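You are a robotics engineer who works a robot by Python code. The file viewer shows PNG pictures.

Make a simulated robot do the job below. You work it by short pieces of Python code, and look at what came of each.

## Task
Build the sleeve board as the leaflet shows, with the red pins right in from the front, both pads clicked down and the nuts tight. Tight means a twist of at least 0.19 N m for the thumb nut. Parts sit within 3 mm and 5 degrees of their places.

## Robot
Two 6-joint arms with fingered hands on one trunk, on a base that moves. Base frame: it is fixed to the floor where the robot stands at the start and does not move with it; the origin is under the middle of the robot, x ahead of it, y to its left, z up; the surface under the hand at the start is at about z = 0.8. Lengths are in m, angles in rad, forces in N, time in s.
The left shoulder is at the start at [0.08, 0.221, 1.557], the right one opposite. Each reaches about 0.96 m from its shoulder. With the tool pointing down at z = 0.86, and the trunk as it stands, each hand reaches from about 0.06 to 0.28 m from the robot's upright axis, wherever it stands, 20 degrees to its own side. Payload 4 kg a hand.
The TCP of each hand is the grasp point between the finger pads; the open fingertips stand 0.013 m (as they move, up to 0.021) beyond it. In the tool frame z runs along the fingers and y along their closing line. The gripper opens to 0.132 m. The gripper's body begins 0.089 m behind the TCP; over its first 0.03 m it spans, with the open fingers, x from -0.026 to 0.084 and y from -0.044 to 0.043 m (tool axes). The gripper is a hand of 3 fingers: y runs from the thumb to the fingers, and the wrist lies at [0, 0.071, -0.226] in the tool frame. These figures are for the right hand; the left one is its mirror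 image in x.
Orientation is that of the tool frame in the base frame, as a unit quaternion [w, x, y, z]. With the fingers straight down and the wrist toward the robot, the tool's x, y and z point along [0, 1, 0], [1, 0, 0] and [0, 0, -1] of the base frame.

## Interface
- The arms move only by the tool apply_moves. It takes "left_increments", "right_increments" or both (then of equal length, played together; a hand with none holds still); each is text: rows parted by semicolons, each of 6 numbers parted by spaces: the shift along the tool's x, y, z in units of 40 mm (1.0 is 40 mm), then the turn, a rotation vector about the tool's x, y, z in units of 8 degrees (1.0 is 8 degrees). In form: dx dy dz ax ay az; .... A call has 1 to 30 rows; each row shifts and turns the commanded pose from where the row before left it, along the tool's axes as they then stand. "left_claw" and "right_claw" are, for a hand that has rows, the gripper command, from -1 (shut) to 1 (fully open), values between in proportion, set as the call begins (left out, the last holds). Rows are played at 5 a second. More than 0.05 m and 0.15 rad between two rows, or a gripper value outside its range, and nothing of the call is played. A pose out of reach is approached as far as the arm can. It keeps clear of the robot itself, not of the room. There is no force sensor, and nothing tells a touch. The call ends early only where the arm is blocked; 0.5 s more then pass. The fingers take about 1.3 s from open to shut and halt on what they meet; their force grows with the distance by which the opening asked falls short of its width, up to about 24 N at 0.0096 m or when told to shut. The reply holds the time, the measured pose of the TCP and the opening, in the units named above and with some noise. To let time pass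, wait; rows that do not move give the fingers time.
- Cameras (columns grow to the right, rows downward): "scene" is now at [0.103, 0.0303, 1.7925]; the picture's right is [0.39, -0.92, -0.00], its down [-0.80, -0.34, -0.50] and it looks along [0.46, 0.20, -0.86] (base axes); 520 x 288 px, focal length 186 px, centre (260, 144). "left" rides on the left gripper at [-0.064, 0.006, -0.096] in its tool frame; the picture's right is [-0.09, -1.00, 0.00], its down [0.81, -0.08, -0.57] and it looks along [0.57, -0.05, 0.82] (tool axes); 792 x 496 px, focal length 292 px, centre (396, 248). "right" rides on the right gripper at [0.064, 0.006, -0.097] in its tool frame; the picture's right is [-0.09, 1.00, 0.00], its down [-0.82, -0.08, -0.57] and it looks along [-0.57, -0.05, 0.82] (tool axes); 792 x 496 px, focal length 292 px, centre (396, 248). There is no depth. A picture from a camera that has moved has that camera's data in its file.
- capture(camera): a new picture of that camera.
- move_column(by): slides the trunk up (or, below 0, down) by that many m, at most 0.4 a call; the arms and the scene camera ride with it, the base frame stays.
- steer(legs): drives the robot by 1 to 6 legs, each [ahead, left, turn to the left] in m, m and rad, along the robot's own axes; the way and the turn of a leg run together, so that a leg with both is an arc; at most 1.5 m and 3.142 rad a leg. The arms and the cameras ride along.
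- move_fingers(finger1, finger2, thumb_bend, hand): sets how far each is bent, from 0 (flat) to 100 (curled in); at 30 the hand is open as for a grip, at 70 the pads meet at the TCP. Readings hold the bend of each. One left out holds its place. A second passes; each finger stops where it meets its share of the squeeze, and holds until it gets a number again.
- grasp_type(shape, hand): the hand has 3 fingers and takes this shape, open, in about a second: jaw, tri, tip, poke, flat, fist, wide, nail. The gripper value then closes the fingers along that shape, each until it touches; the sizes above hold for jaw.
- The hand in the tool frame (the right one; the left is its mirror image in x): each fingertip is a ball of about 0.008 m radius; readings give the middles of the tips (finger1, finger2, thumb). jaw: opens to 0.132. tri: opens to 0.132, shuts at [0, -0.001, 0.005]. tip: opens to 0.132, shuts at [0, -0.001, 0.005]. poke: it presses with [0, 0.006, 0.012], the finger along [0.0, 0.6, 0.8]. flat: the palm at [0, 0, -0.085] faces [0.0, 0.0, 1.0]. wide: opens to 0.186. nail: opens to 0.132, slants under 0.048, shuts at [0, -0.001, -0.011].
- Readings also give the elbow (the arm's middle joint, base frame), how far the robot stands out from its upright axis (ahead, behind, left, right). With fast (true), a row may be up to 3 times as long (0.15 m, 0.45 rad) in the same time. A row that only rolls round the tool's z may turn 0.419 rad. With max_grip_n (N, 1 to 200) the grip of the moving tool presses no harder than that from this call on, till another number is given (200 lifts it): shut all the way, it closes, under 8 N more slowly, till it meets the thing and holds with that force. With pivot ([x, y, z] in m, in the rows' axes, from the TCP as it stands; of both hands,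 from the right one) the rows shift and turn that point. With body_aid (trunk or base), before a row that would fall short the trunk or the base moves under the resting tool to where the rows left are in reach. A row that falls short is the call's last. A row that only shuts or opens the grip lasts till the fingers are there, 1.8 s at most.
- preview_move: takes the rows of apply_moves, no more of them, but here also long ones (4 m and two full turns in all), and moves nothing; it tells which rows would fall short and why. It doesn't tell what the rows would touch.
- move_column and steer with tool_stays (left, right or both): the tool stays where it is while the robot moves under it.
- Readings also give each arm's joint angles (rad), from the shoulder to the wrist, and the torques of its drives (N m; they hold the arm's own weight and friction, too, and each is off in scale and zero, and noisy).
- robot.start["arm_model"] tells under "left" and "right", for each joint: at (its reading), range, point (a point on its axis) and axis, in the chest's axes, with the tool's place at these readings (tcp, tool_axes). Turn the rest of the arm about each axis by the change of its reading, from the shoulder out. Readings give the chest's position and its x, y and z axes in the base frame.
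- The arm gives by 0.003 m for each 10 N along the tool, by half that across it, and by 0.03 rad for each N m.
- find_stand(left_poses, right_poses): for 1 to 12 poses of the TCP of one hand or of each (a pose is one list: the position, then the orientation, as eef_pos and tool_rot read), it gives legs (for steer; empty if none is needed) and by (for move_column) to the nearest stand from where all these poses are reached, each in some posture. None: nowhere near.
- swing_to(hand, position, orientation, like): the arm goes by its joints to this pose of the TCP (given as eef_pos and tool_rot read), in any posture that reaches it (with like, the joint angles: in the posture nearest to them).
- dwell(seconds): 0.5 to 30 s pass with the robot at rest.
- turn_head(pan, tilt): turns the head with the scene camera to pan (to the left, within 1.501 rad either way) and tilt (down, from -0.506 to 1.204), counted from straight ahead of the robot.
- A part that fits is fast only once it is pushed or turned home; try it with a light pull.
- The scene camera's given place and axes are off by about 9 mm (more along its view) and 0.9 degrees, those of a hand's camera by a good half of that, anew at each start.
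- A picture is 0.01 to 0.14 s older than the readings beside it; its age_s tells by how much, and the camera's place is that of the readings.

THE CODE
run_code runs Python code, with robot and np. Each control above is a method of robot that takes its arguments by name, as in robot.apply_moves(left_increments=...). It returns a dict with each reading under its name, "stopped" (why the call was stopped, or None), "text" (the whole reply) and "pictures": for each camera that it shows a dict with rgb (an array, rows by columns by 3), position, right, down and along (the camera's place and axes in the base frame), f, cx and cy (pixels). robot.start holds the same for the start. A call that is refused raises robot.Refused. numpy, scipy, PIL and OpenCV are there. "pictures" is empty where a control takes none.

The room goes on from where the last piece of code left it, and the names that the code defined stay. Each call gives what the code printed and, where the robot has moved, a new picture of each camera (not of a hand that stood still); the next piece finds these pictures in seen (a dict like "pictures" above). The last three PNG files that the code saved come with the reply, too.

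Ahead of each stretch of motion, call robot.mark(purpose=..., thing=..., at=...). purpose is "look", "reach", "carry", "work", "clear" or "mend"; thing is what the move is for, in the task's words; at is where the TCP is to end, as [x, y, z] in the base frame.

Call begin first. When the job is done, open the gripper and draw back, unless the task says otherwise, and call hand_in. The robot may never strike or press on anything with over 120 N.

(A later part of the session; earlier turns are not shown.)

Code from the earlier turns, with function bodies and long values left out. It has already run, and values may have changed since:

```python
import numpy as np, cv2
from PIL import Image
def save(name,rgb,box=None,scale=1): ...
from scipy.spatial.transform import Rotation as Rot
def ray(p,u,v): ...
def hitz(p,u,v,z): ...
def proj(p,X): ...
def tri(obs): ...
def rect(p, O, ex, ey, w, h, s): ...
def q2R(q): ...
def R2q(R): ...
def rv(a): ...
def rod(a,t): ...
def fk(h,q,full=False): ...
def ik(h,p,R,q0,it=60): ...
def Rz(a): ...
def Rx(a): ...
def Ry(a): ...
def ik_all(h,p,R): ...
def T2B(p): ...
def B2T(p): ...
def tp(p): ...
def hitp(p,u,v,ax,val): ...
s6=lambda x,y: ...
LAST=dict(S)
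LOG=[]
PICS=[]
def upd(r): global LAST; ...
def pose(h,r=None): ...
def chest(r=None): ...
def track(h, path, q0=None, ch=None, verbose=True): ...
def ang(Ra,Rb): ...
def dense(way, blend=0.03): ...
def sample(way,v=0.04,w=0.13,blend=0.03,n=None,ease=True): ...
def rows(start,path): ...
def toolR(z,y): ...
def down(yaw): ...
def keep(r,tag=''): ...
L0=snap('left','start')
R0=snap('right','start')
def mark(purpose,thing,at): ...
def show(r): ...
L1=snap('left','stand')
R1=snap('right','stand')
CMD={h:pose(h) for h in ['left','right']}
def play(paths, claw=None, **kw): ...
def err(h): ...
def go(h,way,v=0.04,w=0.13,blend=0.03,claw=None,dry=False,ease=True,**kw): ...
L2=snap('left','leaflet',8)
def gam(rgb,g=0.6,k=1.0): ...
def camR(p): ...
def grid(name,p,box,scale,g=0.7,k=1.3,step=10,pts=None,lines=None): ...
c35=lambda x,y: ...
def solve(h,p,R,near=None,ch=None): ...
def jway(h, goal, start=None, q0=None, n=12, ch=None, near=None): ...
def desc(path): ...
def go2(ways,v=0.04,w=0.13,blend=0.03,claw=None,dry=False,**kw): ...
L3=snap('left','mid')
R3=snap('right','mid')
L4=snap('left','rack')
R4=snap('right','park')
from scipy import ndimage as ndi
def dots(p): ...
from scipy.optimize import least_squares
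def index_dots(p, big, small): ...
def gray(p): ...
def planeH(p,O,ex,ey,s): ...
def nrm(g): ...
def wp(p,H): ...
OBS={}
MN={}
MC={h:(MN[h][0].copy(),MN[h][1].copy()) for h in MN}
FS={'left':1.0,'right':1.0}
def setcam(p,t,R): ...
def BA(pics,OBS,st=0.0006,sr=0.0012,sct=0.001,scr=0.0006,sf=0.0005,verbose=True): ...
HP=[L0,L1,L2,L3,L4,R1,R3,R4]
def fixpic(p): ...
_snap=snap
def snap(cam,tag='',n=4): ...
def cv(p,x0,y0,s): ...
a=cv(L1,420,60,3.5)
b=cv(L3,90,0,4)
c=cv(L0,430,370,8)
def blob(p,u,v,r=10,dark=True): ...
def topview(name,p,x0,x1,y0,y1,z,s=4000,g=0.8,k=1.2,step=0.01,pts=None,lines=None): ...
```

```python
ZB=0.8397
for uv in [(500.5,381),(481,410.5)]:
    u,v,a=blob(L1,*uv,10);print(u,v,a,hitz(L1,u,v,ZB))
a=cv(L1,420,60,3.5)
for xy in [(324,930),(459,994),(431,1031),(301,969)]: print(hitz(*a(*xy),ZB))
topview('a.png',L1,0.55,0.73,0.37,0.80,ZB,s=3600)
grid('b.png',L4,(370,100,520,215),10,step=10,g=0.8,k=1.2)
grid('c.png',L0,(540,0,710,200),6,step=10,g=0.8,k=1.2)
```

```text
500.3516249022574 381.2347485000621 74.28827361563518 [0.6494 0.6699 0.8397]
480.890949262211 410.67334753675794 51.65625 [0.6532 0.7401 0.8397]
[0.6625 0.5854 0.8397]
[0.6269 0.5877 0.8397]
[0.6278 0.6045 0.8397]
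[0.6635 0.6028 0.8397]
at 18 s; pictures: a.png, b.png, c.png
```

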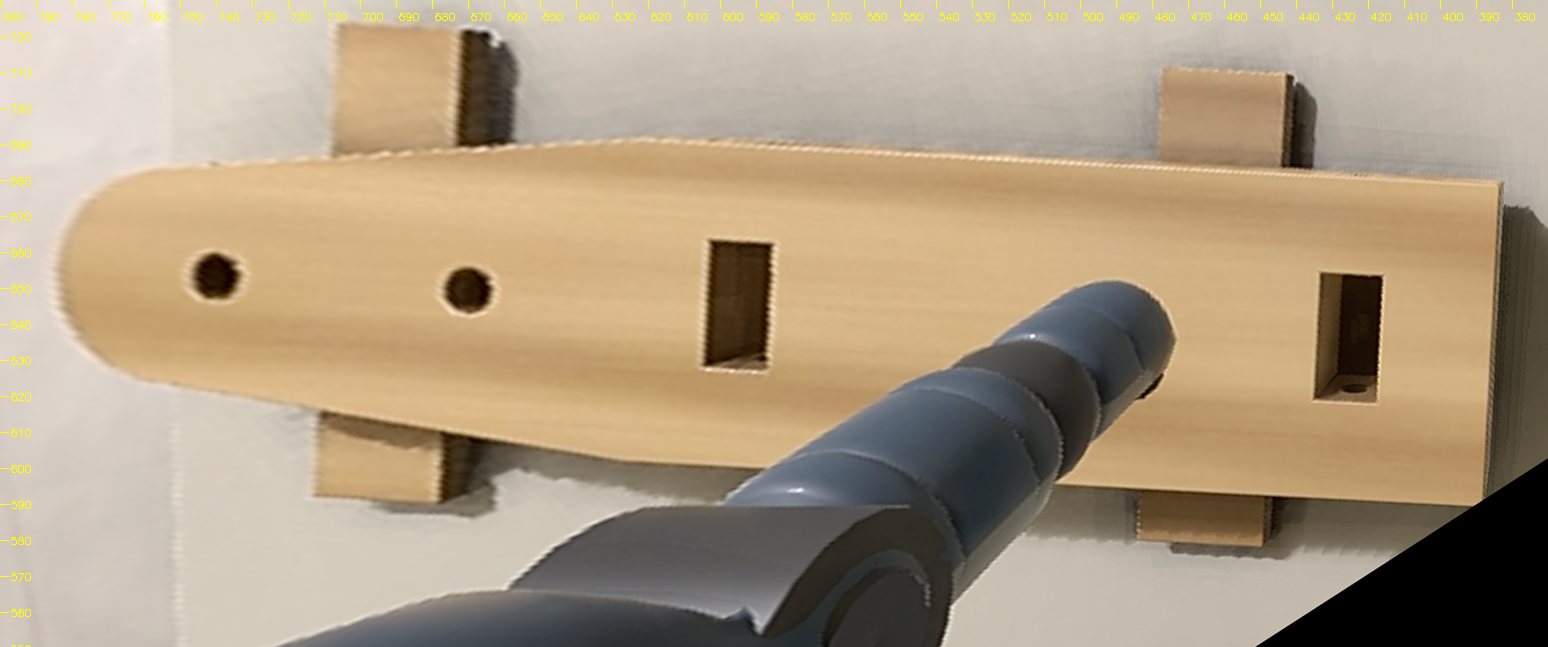

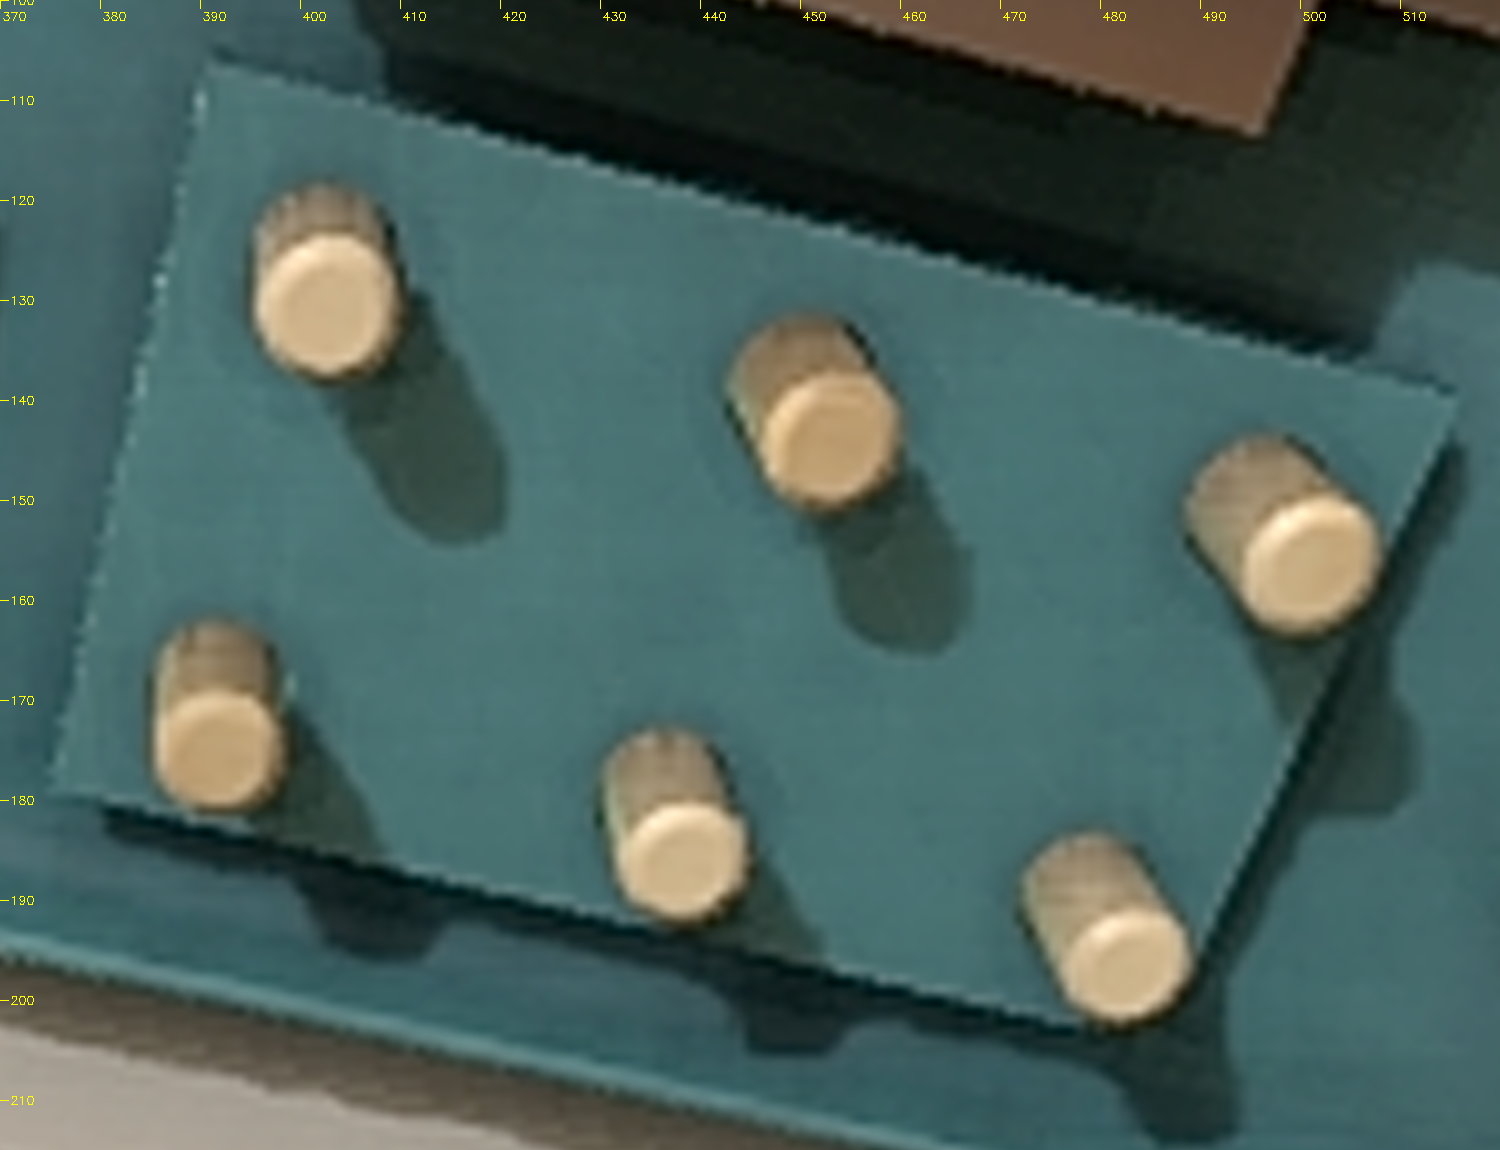

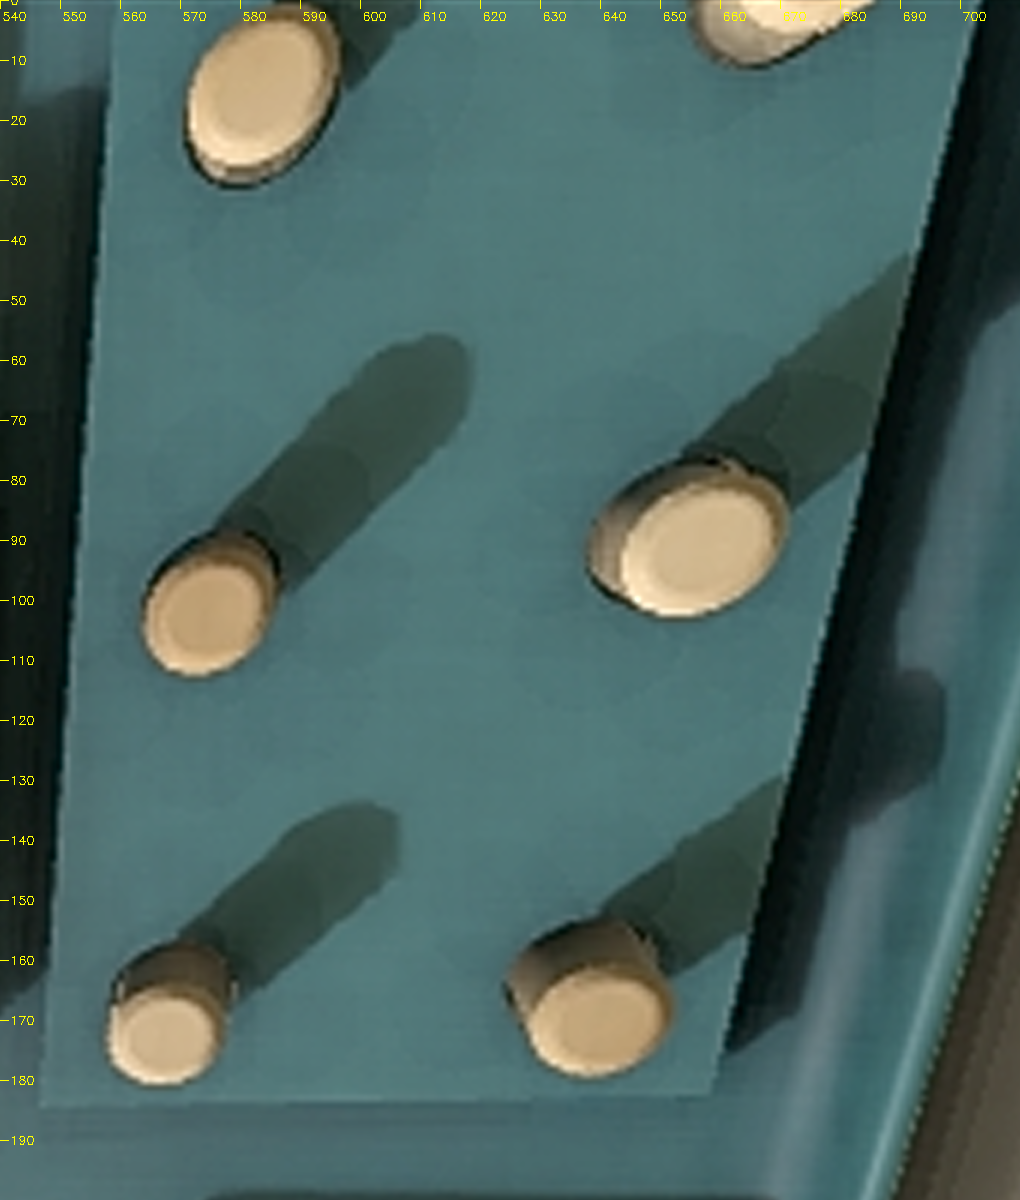

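```python
b=cv(L4,370,100,10);c=cv(L0,540,0,6);r4=cv(R4,290,0,3.2)
DW={}
for n,o in dict(bl=[b(327,305),c(162,1037)],fl=[b(218,752),c(600,1025)],bm=[b(834,440),c(205,617)],fm=[b(683,864),c(707,548)],br=[b(1312,566),c(260,85),r4(777,508)],fr=[b(1131,967),r4(852,405)]).items():
    X,e=tri(o);DW[n]=X;print(n,X,e)
print('rack',tri([b(208,62),c(41,1106)]),tri([b(50,795),c(711,1094)]))
def circ(c,r,n=(0,0,1),k=40):
    n=np.array(n,float);n/=np.linalg.norm(n);a=np.cross(n,[1,0,0] if abs(n[0])<0.9 else [0,1,0]);a/=np.linalg.norm(a);b=np.cross(n,a)
    t=np.linspace(0,2*np.pi,k+1);return np.array(c)+r*(np.cos(t)[:,None]*a+np.sin(t)[:,None]*b)
ln=[]
for X in DW.values(): ln+=[circ(X,0.0045),circ(X-[0,0,0.0015],0.006),circ([X[0],X[1],0.816],0.006)]
grid('b.png',L4,(370,100,520,215),10,step=10,g=0.8,k=1.2,lines=[proj(L4,l) for l in ln])
```

```text
bl [0.5932 0.0676 0.8282] [array([-0.1,  0.1]), array([-0.1, -0.1])]
fl [0.5531 0.0667 0.829 ] [array([-0.2,  0.2]), array([-0.4, -0.2])]
bm [0.594  0.0226 0.8292] [array([-0.2,  0.1]), array([-0.2, -0.1])]
fm [0.5535 0.0217 0.8282] [array([-0.2,  0.2]), array([-0.5, -0.2])]
br [ 0.5948 -0.0227  0.8283] [array([ 0.1, -0.2]), array([-0.6,  0.1]), array([ 0.3, -0.3])]
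fr [ 0.5548 -0.0235  0.8285] [array([-0.1,  0.1]), array([-0.1,  0.1])]
rack (array([0.6061, 0.0813, 0.8116]), [array([ 0.1, -0.1]), array([0.1, 0. ])]) (array([0.5386, 0.0799, 0.8119]), [array([ 0.2, -0.2]), array([0.3, 0.2])])
at 18 s; pictures: b.png
```

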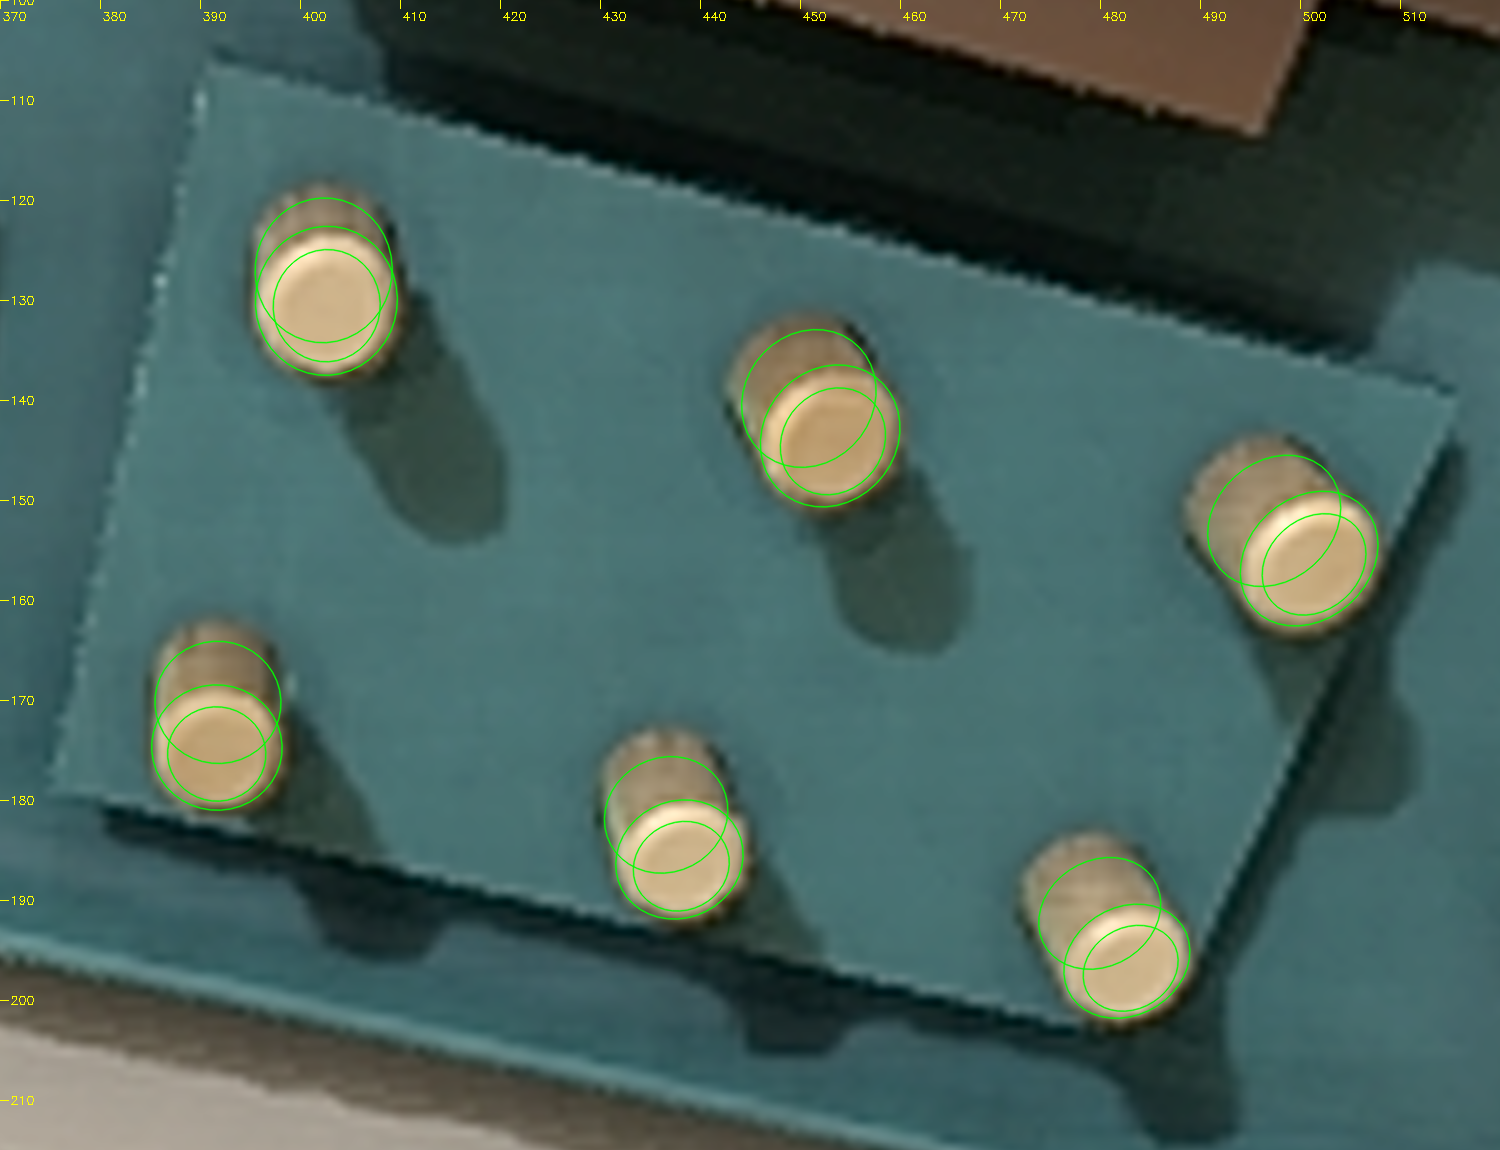

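```python
def est(h,p=None):
    p=p or snap(h,n=1); return p['tool']
def column(by,**kw):
    r=upd(robot.move_column(by=by,**kw))
    for h in CMD:
        if kw.get('tool_stays') not in (h,'both'): CMD[h]=(CMD[h][0]+[0,0,by],CMD[h][1])
    return r
mark('reach','dowel',[0.59,0.075,0.93])
r=column(-0.07);show(r);err('left');err('right')
r=upd(robot.grasp_type(shape='tri',hand='left'));print(r['left_fingertips'],r['left_bend'],r['left_grip_width'])
L5=snap('left','rack2')
```

```text
t 19.1 stopped None
left [0.5902 0.0744 0.9318] z [ 0.     0.002 -1.   ] y [-0.173  0.985  0.002] w 0.1319 q [-0.66, 0.258, 0.0, 1.485, 0.478, -1.227, 2.36]
right [ 0.6182 -0.1985  1.011 ] z [ 0.001  0.004 -1.   ] y [-0.499  0.866  0.003] w 0.1319 q [0.337, 0.112, 0.0, 1.916, -0.431, -1.47, -2.51]
robot [0.1165 0.2156] 0.001 chest [0.1228 0.2132 1.4901]
left at [0.5902 0.0744 0.9318] meas-cmd mm [ 0.2 -0.6  1.8] deg [ 0.11 -0.01 -0.04] w 0.1319 q [-0.66, 0.258, 0.0, 1.485, 0.478, -1.227, 2.36]
right at [ 0.6182 -0.1985  1.011 ] meas-cmd mm [-1.8  1.5  1. ] deg [ 0.24 -0.08 -0.04] w 0.1319 q [0.337, 0.112, 0.0, 1.916, -0.431, -1.47, -2.51]
[[-0.0121, 0.0745, 0.0053], [0.0118, 0.074, 0.0052], [-0.0005, -0.075, 0.0037]] [30.0, 30.0, 30.0] 0.1319
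at 20 s; pictures: scene, right, left
```

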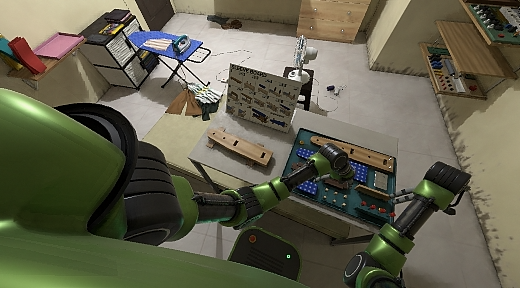

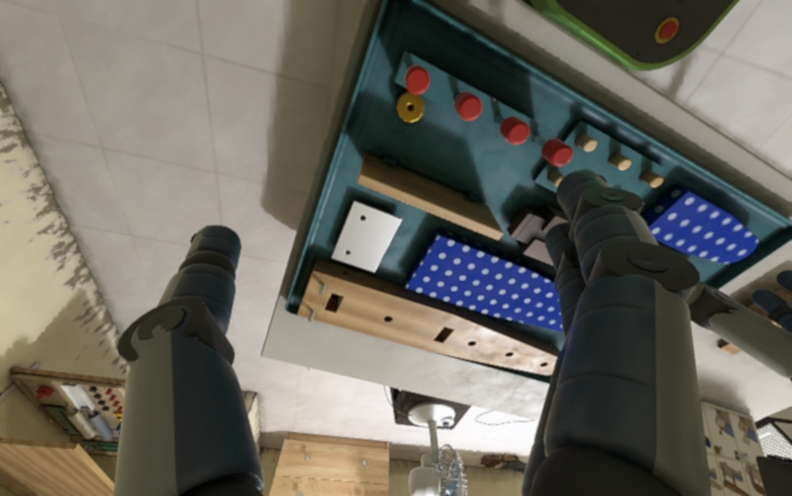

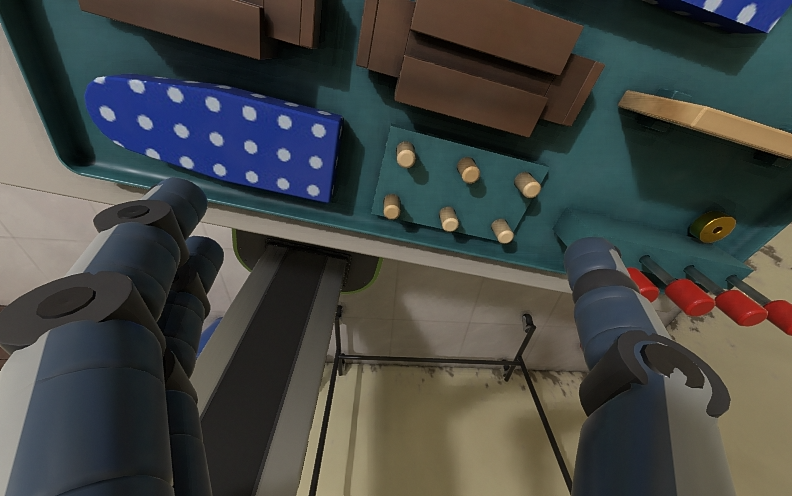

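```python
for k in DW: DW[k][2]=0.8285
Rg=down(100)
g=DW['bl']-0.003*Rg[:,1]
mark('reach','dowel',[g[0],g[1],0.8285])
r=go('left',[(np.array([g[0],g[1],0.862]),Rg)],v=0.02,claw=-0.6)
print(r['left_fingertips'],r['left_bend'])
L6=snap('left','predowel');print(L6['tool'][0]-CMD['left'][0])
def tipsw(h,tool=None):
    t,R=tool or pose(h);return t+np.array(LAST[h+'_fingertips'])@R.T
def balls(p,h,r=0.008):
    return [proj(p,circ(c,r,c-p['position'])) for c in tipsw(h,p['tool'])]
ln=[]
for X in DW.values(): ln+=[circ(X,0.0045),circ([X[0],X[1],0.812],0.006)]
grid('b.png',L6,(280,110,560,330),5,step=20,g=0.8,k=1.2,lines=[proj(L6,l) for l in ln]+balls(L6,'left'))
```

```text
left n 6 unreach 0 min margin 0.67 max jump 0.06 end [-0.66  0.3   0.    1.22  0.53 -1.02  2.24]
left at [0.5945 0.0647 0.8636] meas-cmd mm [0.8 0.  1.6] deg [ 0.01  0.11 -0.04] w 0.0346 q [-0.668, 0.291, 0.0, 1.241, 0.52, -1.037, 2.258]
[[-0.0115, 0.0233, 0.0043], [0.0122, 0.024, 0.0043], [0.0001, -0.0254, 0.0033]] [61.0, 61.0, 60.0]
[0.0007 0.0003 0.0016]
at 22 s; pictures: scene, left, b.png
```

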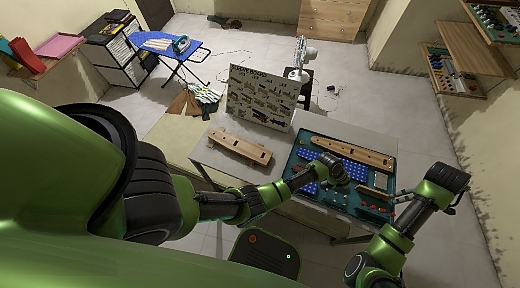

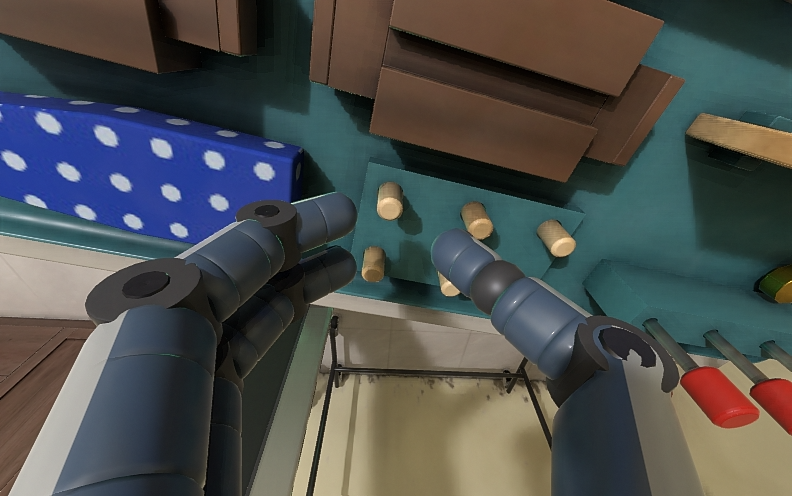

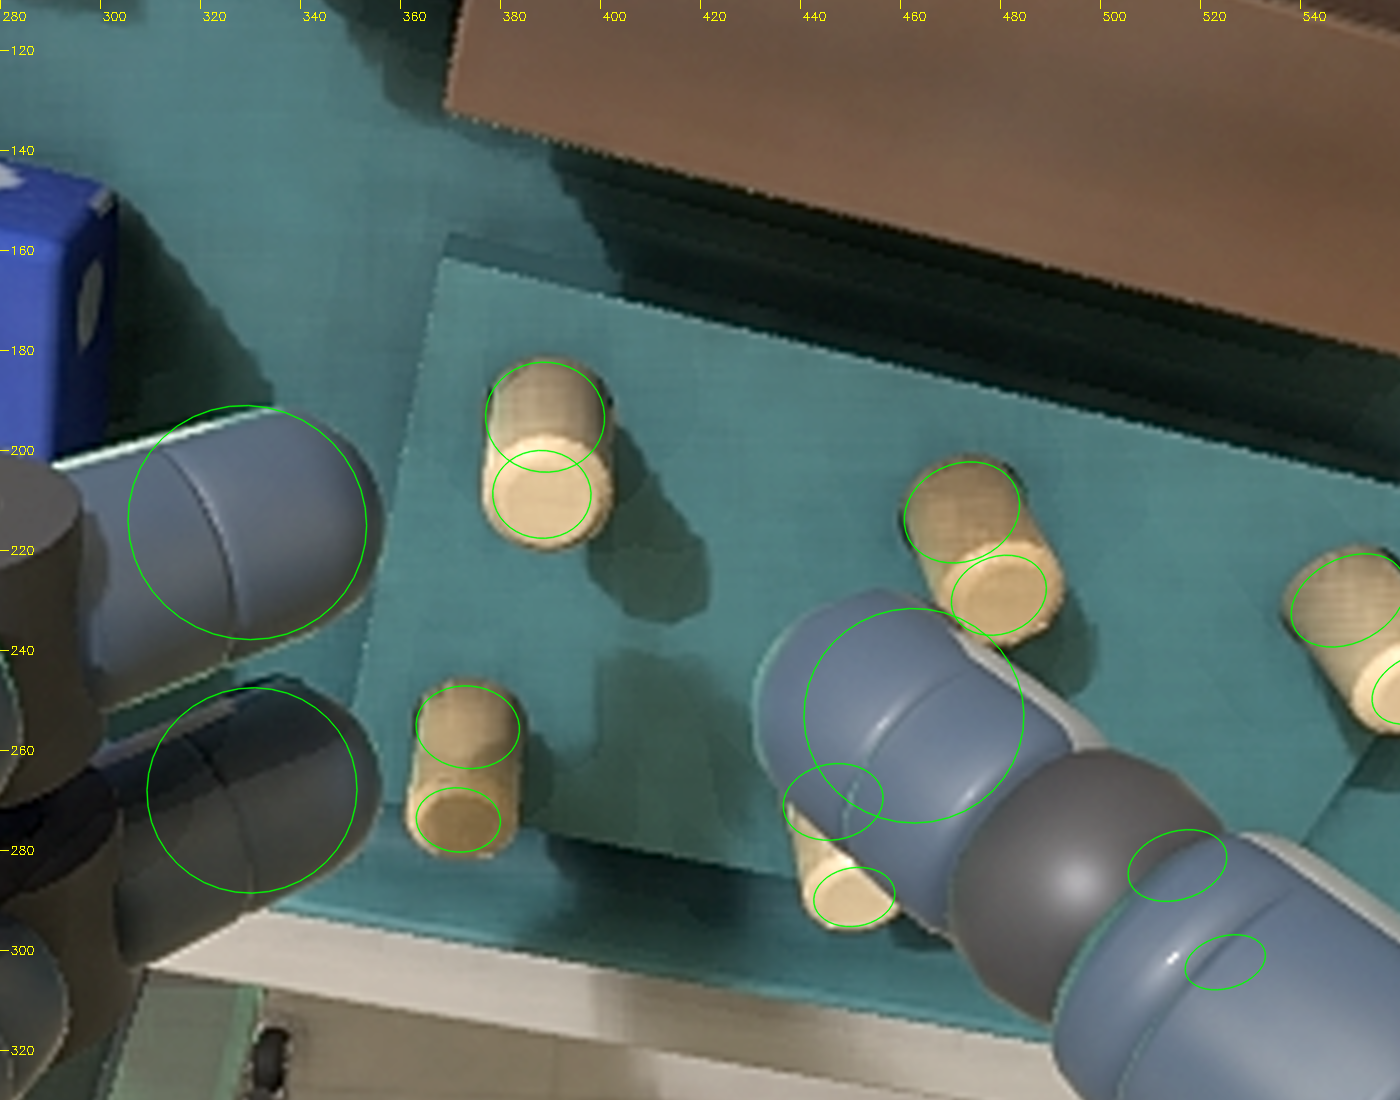

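```python
OFF={'left':np.array([0.0007,0.0006,0.0016]),'right':np.zeros(3)}
def grip(h,val,n=1,**kw):
    r=play({h:[CMD[h]]*n},{h:val},**kw);print(h,'w',r[h+'_grip_width'],r[h+'_fingertips'],r[h+'_bend'],'t',r['clock']);return r
r=go('left',[(np.array([g[0],g[1],0.828])-OFF['left'],Rg)],v=0.012);print(r['left_fingertips'])
L7=snap('left','at dowel');print(L7['tool'][0])
im1=grid(None,L7,(300,160,520,330),4,step=20,g=0.8,k=1.2,lines=[proj(L7,l) for l in ln]+balls(L7,'left'))
Image.fromarray(im1).save('a.png')
```

```text
left n 4 unreach 0 min margin 0.77 max jump 0.05 end [-0.66  0.32  0.    1.08  0.57 -0.92  2.17]
left at [0.5933 0.0636 0.8273] meas-cmd mm [ 0.3 -0.4  0.9] deg [ 0.01  0.11 -0.04] w 0.025 q [-0.672, 0.318, 0.0, 1.098, 0.559, -0.934, 2.189]
[[-0.0123, 0.0207, 0.0065], [0.0112, 0.021, 0.0063], [0.0001, -0.0221, 0.0043]]
[0.5932 0.0637 0.8276]
at 23 s; pictures: scene, left, a.png
```

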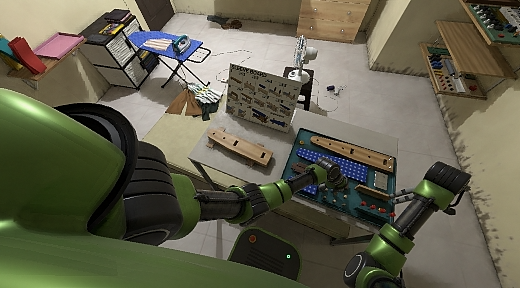

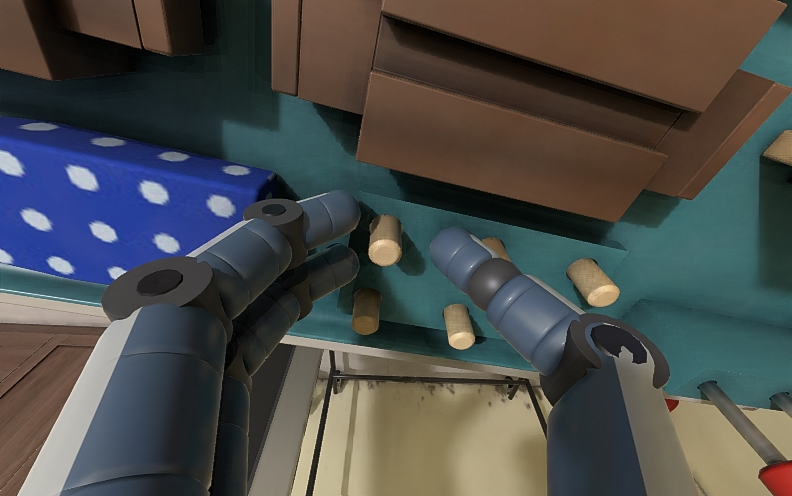

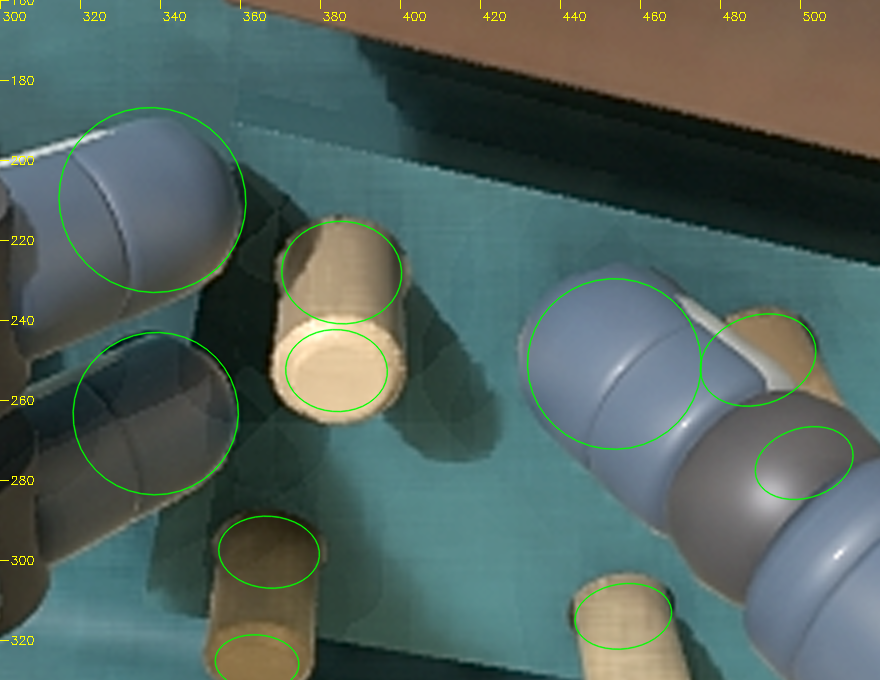

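```python
r=grip('left',-1,max_grip_n=15);err('left')
L8=snap('left','gripped');print(L8['tool'][0])
grid('a.png',L8,(300,160,520,330),5,step=20,g=0.8,k=1.2,lines=[proj(L8,l) for l in ln]+balls(L8,'left'))
```

```text
left w 0.0006 [[-0.0113, 0.0028, 0.0035], [0.0124, 0.0023, 0.0022], [0.0005, -0.0034, 0.0012]] [72.0, 73.0, 75.0] t 25.3
left at [0.5937 0.0633 0.8286] meas-cmd mm [ 0.7 -0.7  2.2] deg [ 0.01  0.11 -0.04] w 0.0006 q [-0.672, 0.319, 0.0, 1.096, 0.56, -0.934, 2.189]
[0.5939 0.0631 0.8285]
at 25 s; pictures: scene, left, a.png
```

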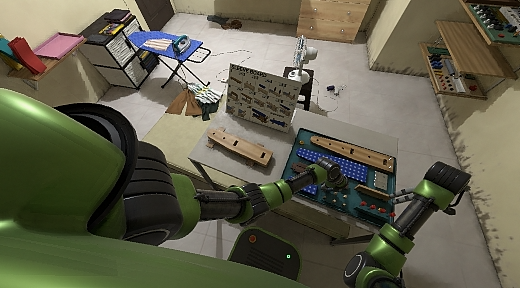

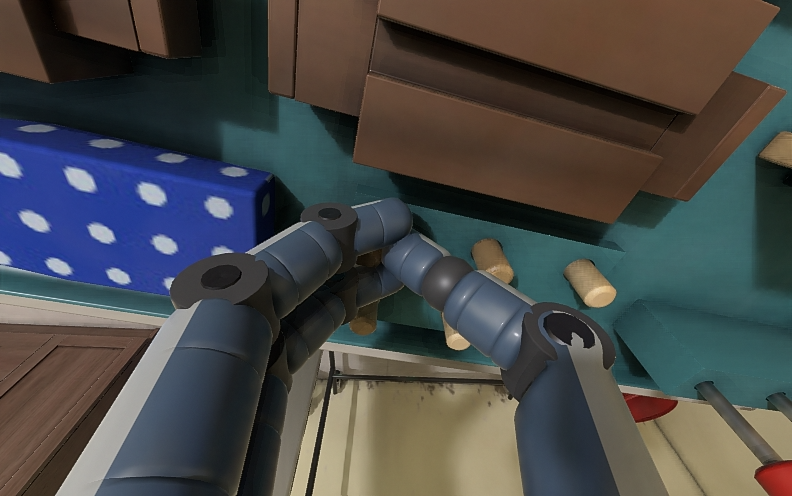

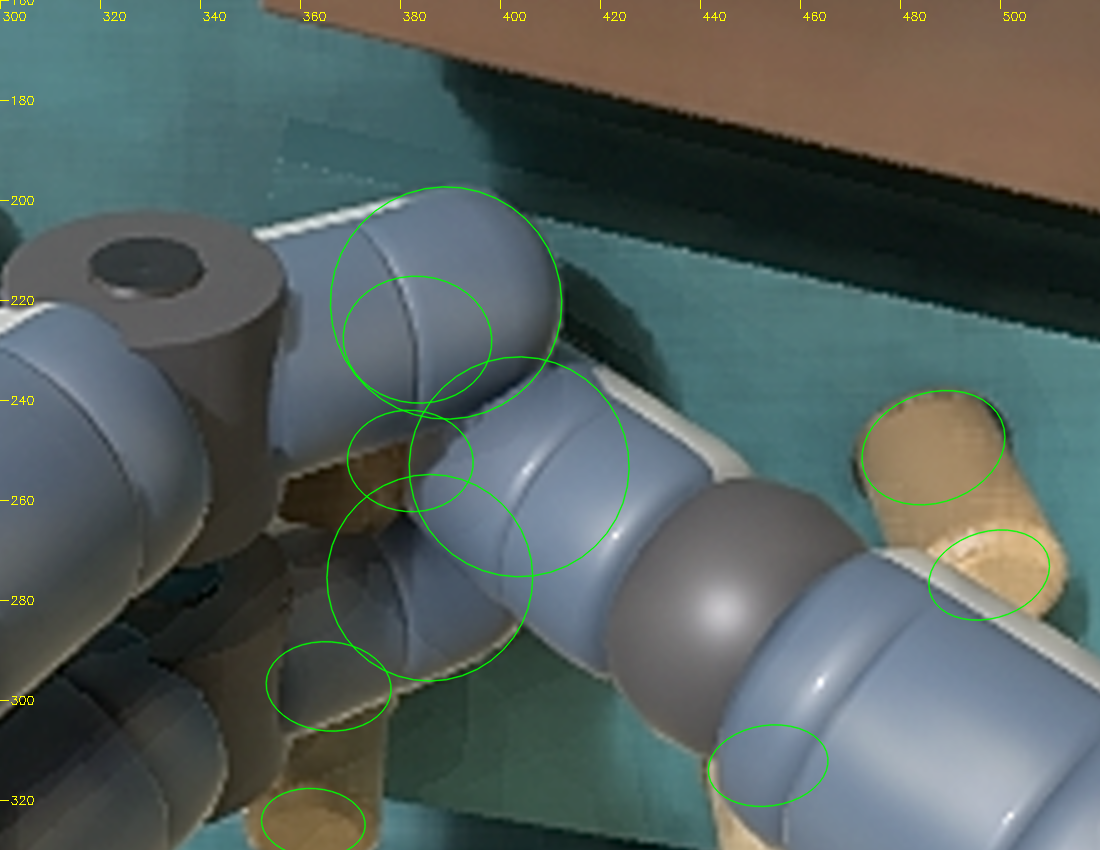

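```python
L8b=snap('left','gripped',12);R5=snap('right','watch',8)
grid('a.png',L8b,(330,190,450,320),10,step=10,g=0.5,k=2.0)
print(proj(R5,DW['bl']))
grid('b.png',R5,(520,110,720,260),6,step=10,g=0.7,k=1.5,pts=[proj(R5,DW['bl'])])
print(LAST['left_joint torques'],LOG[-2]['left_joint torques'])
```

```text
[623.535  214.6146]
[-0.05, 15.65, -1.52, 6.5, -0.13, -0.05, 0.02] [-0.26, 17.2, -1.56, 6.8, 0.23, 0.23, 0.0]
at 25 s; pictures: a.png, b.png
```

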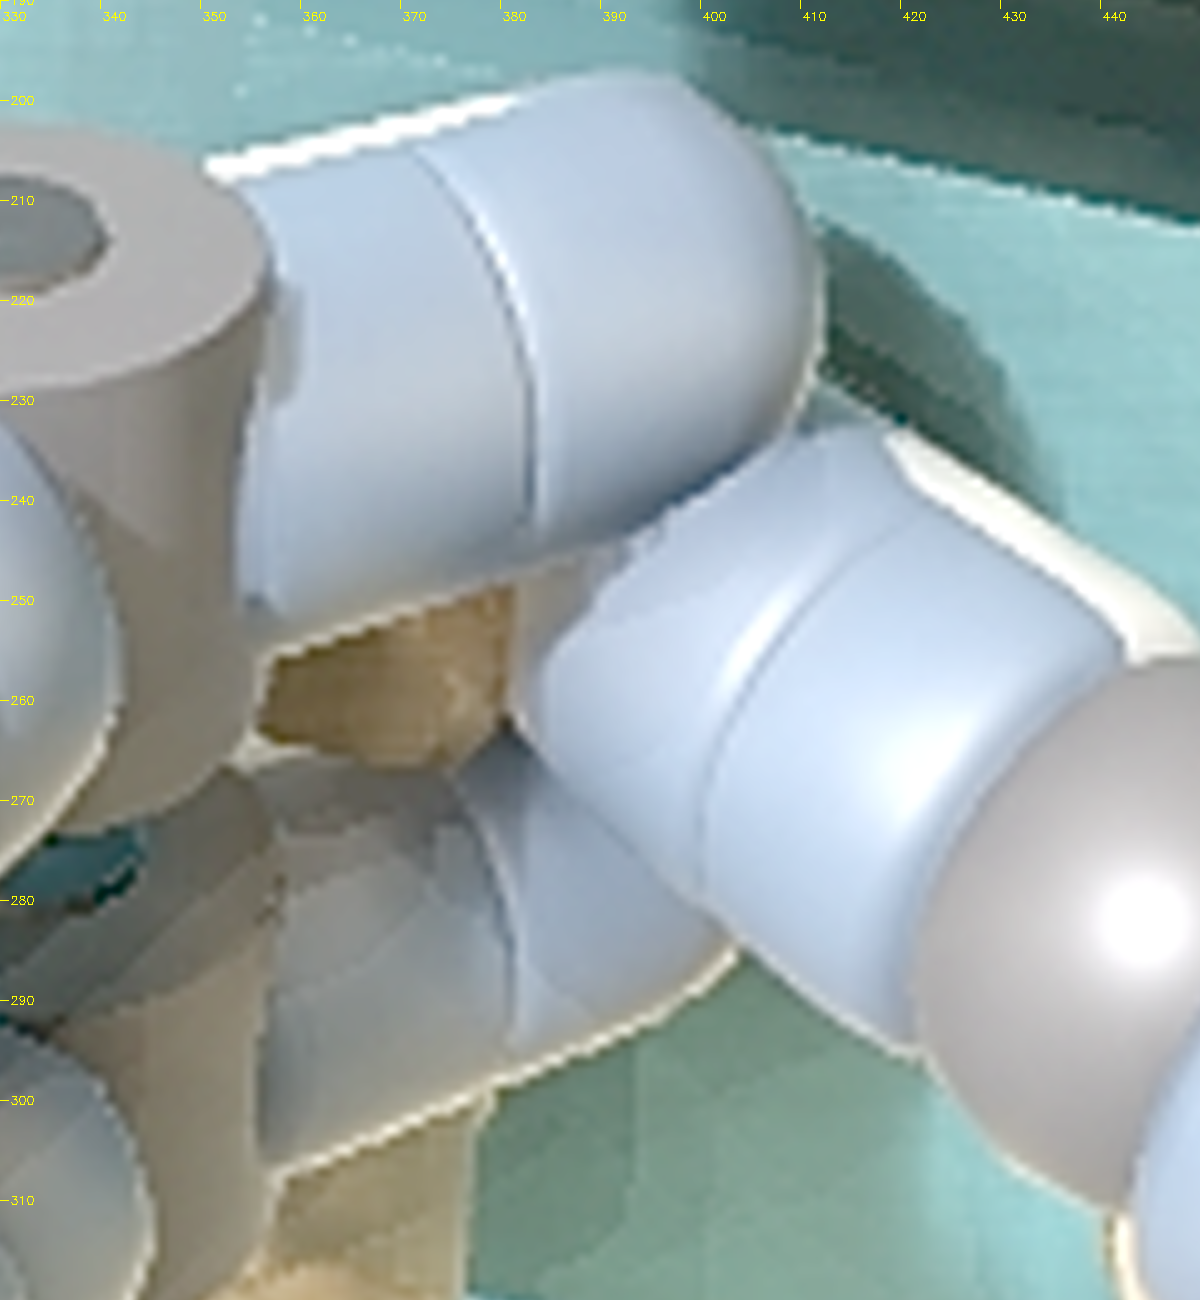

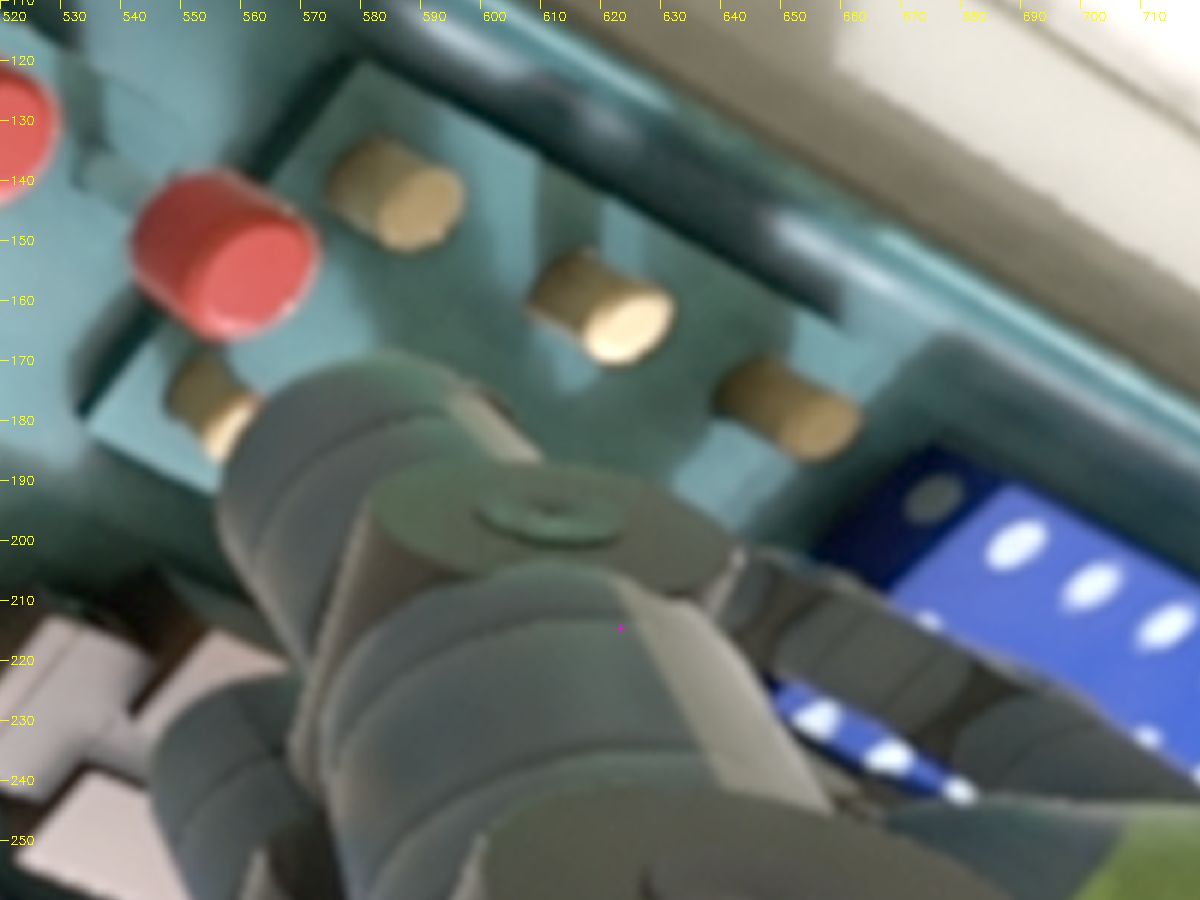

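```python
mark('mend','dowel',CMD['left'][0]+[0,0,0.005])
r=go('left',[(CMD['left'][0]+[0,0,0.006],Rg)],v=0.002);print(r['left_fingertips'],r['left_joint torques'])
L9=snap('left','gripped',8)
grid('a.png',L9,(330,190,450,320),8,step=10,g=0.5,k=2.0,lines=[proj(L9,l) for l in ln])
```

```text
left n 4 unreach 0 min margin 0.82 max jump 0.02 end [-0.66  0.32  0.    1.11  0.56 -0.94  2.18]
left at [0.5935 0.0631 0.8327] meas-cmd mm [ 0.4 -0.9  0.3] deg [ 0.01  0.11 -0.04] w 0.0 q [-0.674, 0.314, 0.0, 1.119, 0.552, -0.948, 2.201]
[[-0.0113, 0.0028, 0.0035], [0.0124, 0.0023, 0.0022], [0.0005, -0.0034, 0.0012]] [-0.86, 16.12, -1.5, 6.99, -0.02, 0.03, 0.07]
at 26 s; pictures: scene, left, a.png
```

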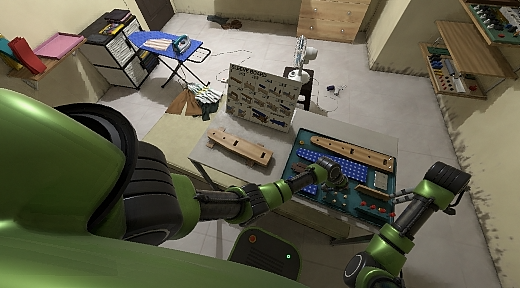

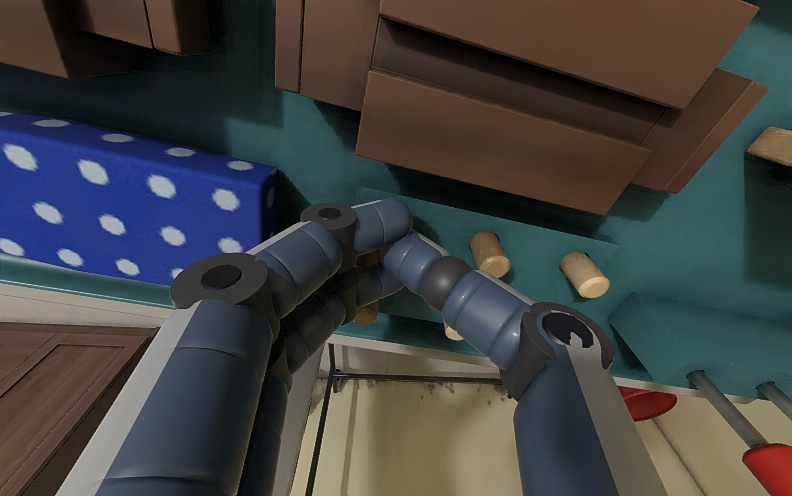

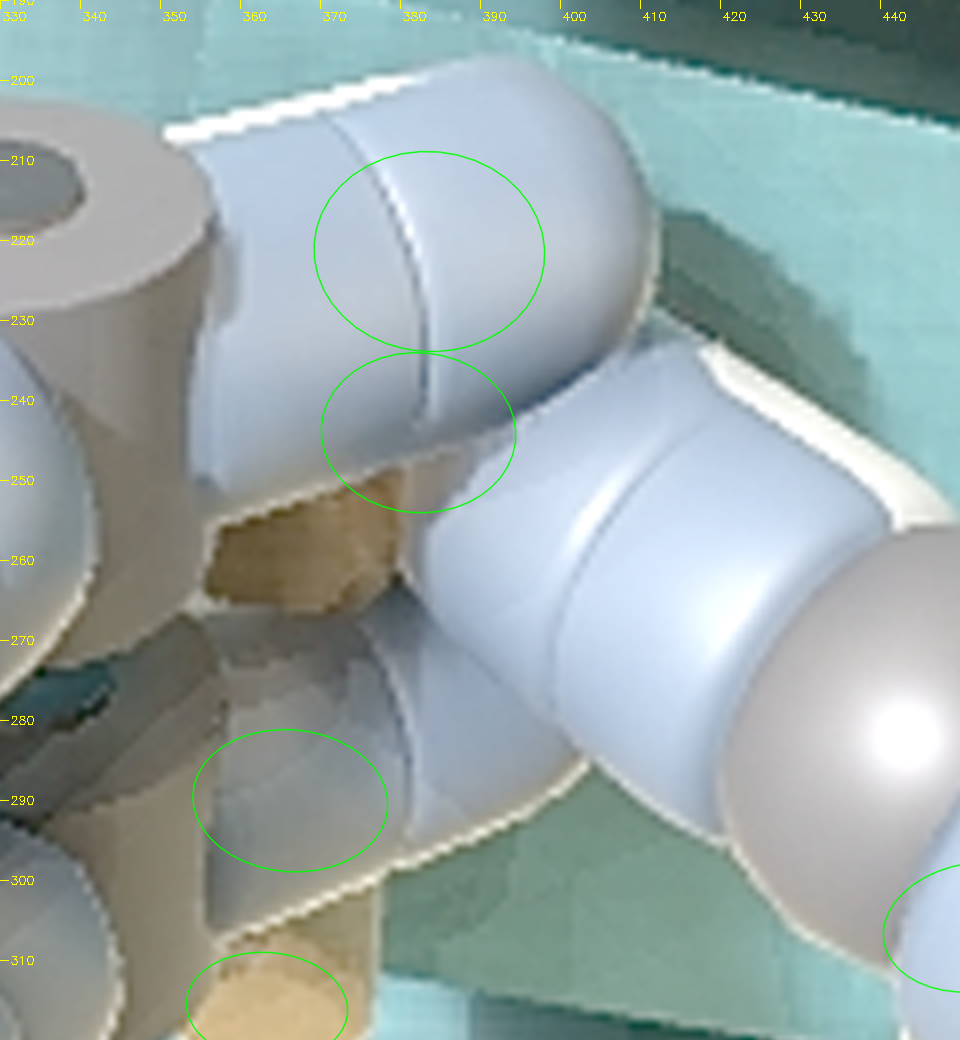

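```python
tgt=CMD['left'][0]+[0,0,-0.0045]-0.003*Rg[:,1]
mark('mend','dowel',tgt)
r=go('left',[(tgt,Rg)],v=0.002);print(r['left_fingertips'],r['left_joint torques'])
La=snap('left','x',6)
r=upd(robot.move_fingers(finger1=78,finger2=78,hand='left'));print(r['left_fingertips'],r['left_bend'],r['left_joint torques'])
Lb=snap('left','x',6)
Image.fromarray(np.hstack([grid(None,p,(330,190,450,320),6,step=10,g=0.5,k=2.0,lines=[proj(p,l) for l in ln]) for p in (La,Lb)])).save('a.png')
```

```text
left n 4 unreach 0 min margin 0.82 max jump 0.02 end [-0.67  0.33  0.    1.07  0.57 -0.92  2.17]
left at [0.5942 0.0614 0.8299] meas-cmd mm [0.7 0.4 2. ] deg [ 0.01  0.11 -0.04] w 0.0 q [-0.675, 0.325, 0.0, 1.091, 0.557, -0.932, 2.194]
[[-0.0113, 0.0028, 0.0035], [0.0124, 0.0023, 0.0022], [0.0005, -0.0034, 0.0012]] [-0.92, 17.19, -1.64, 6.61, 0.21, 0.24, -0.01]
[[-0.0115, 0.0058, 0.0027], [0.0123, 0.0038, 0.002], [0.0004, -0.0005, 0.001]] [72.0, 72.0, 74.0] [-0.59, 15.46, -1.49, 6.49, 0.01, 0.04, 0.02]
at 29 s; pictures: scene, left, a.png
```

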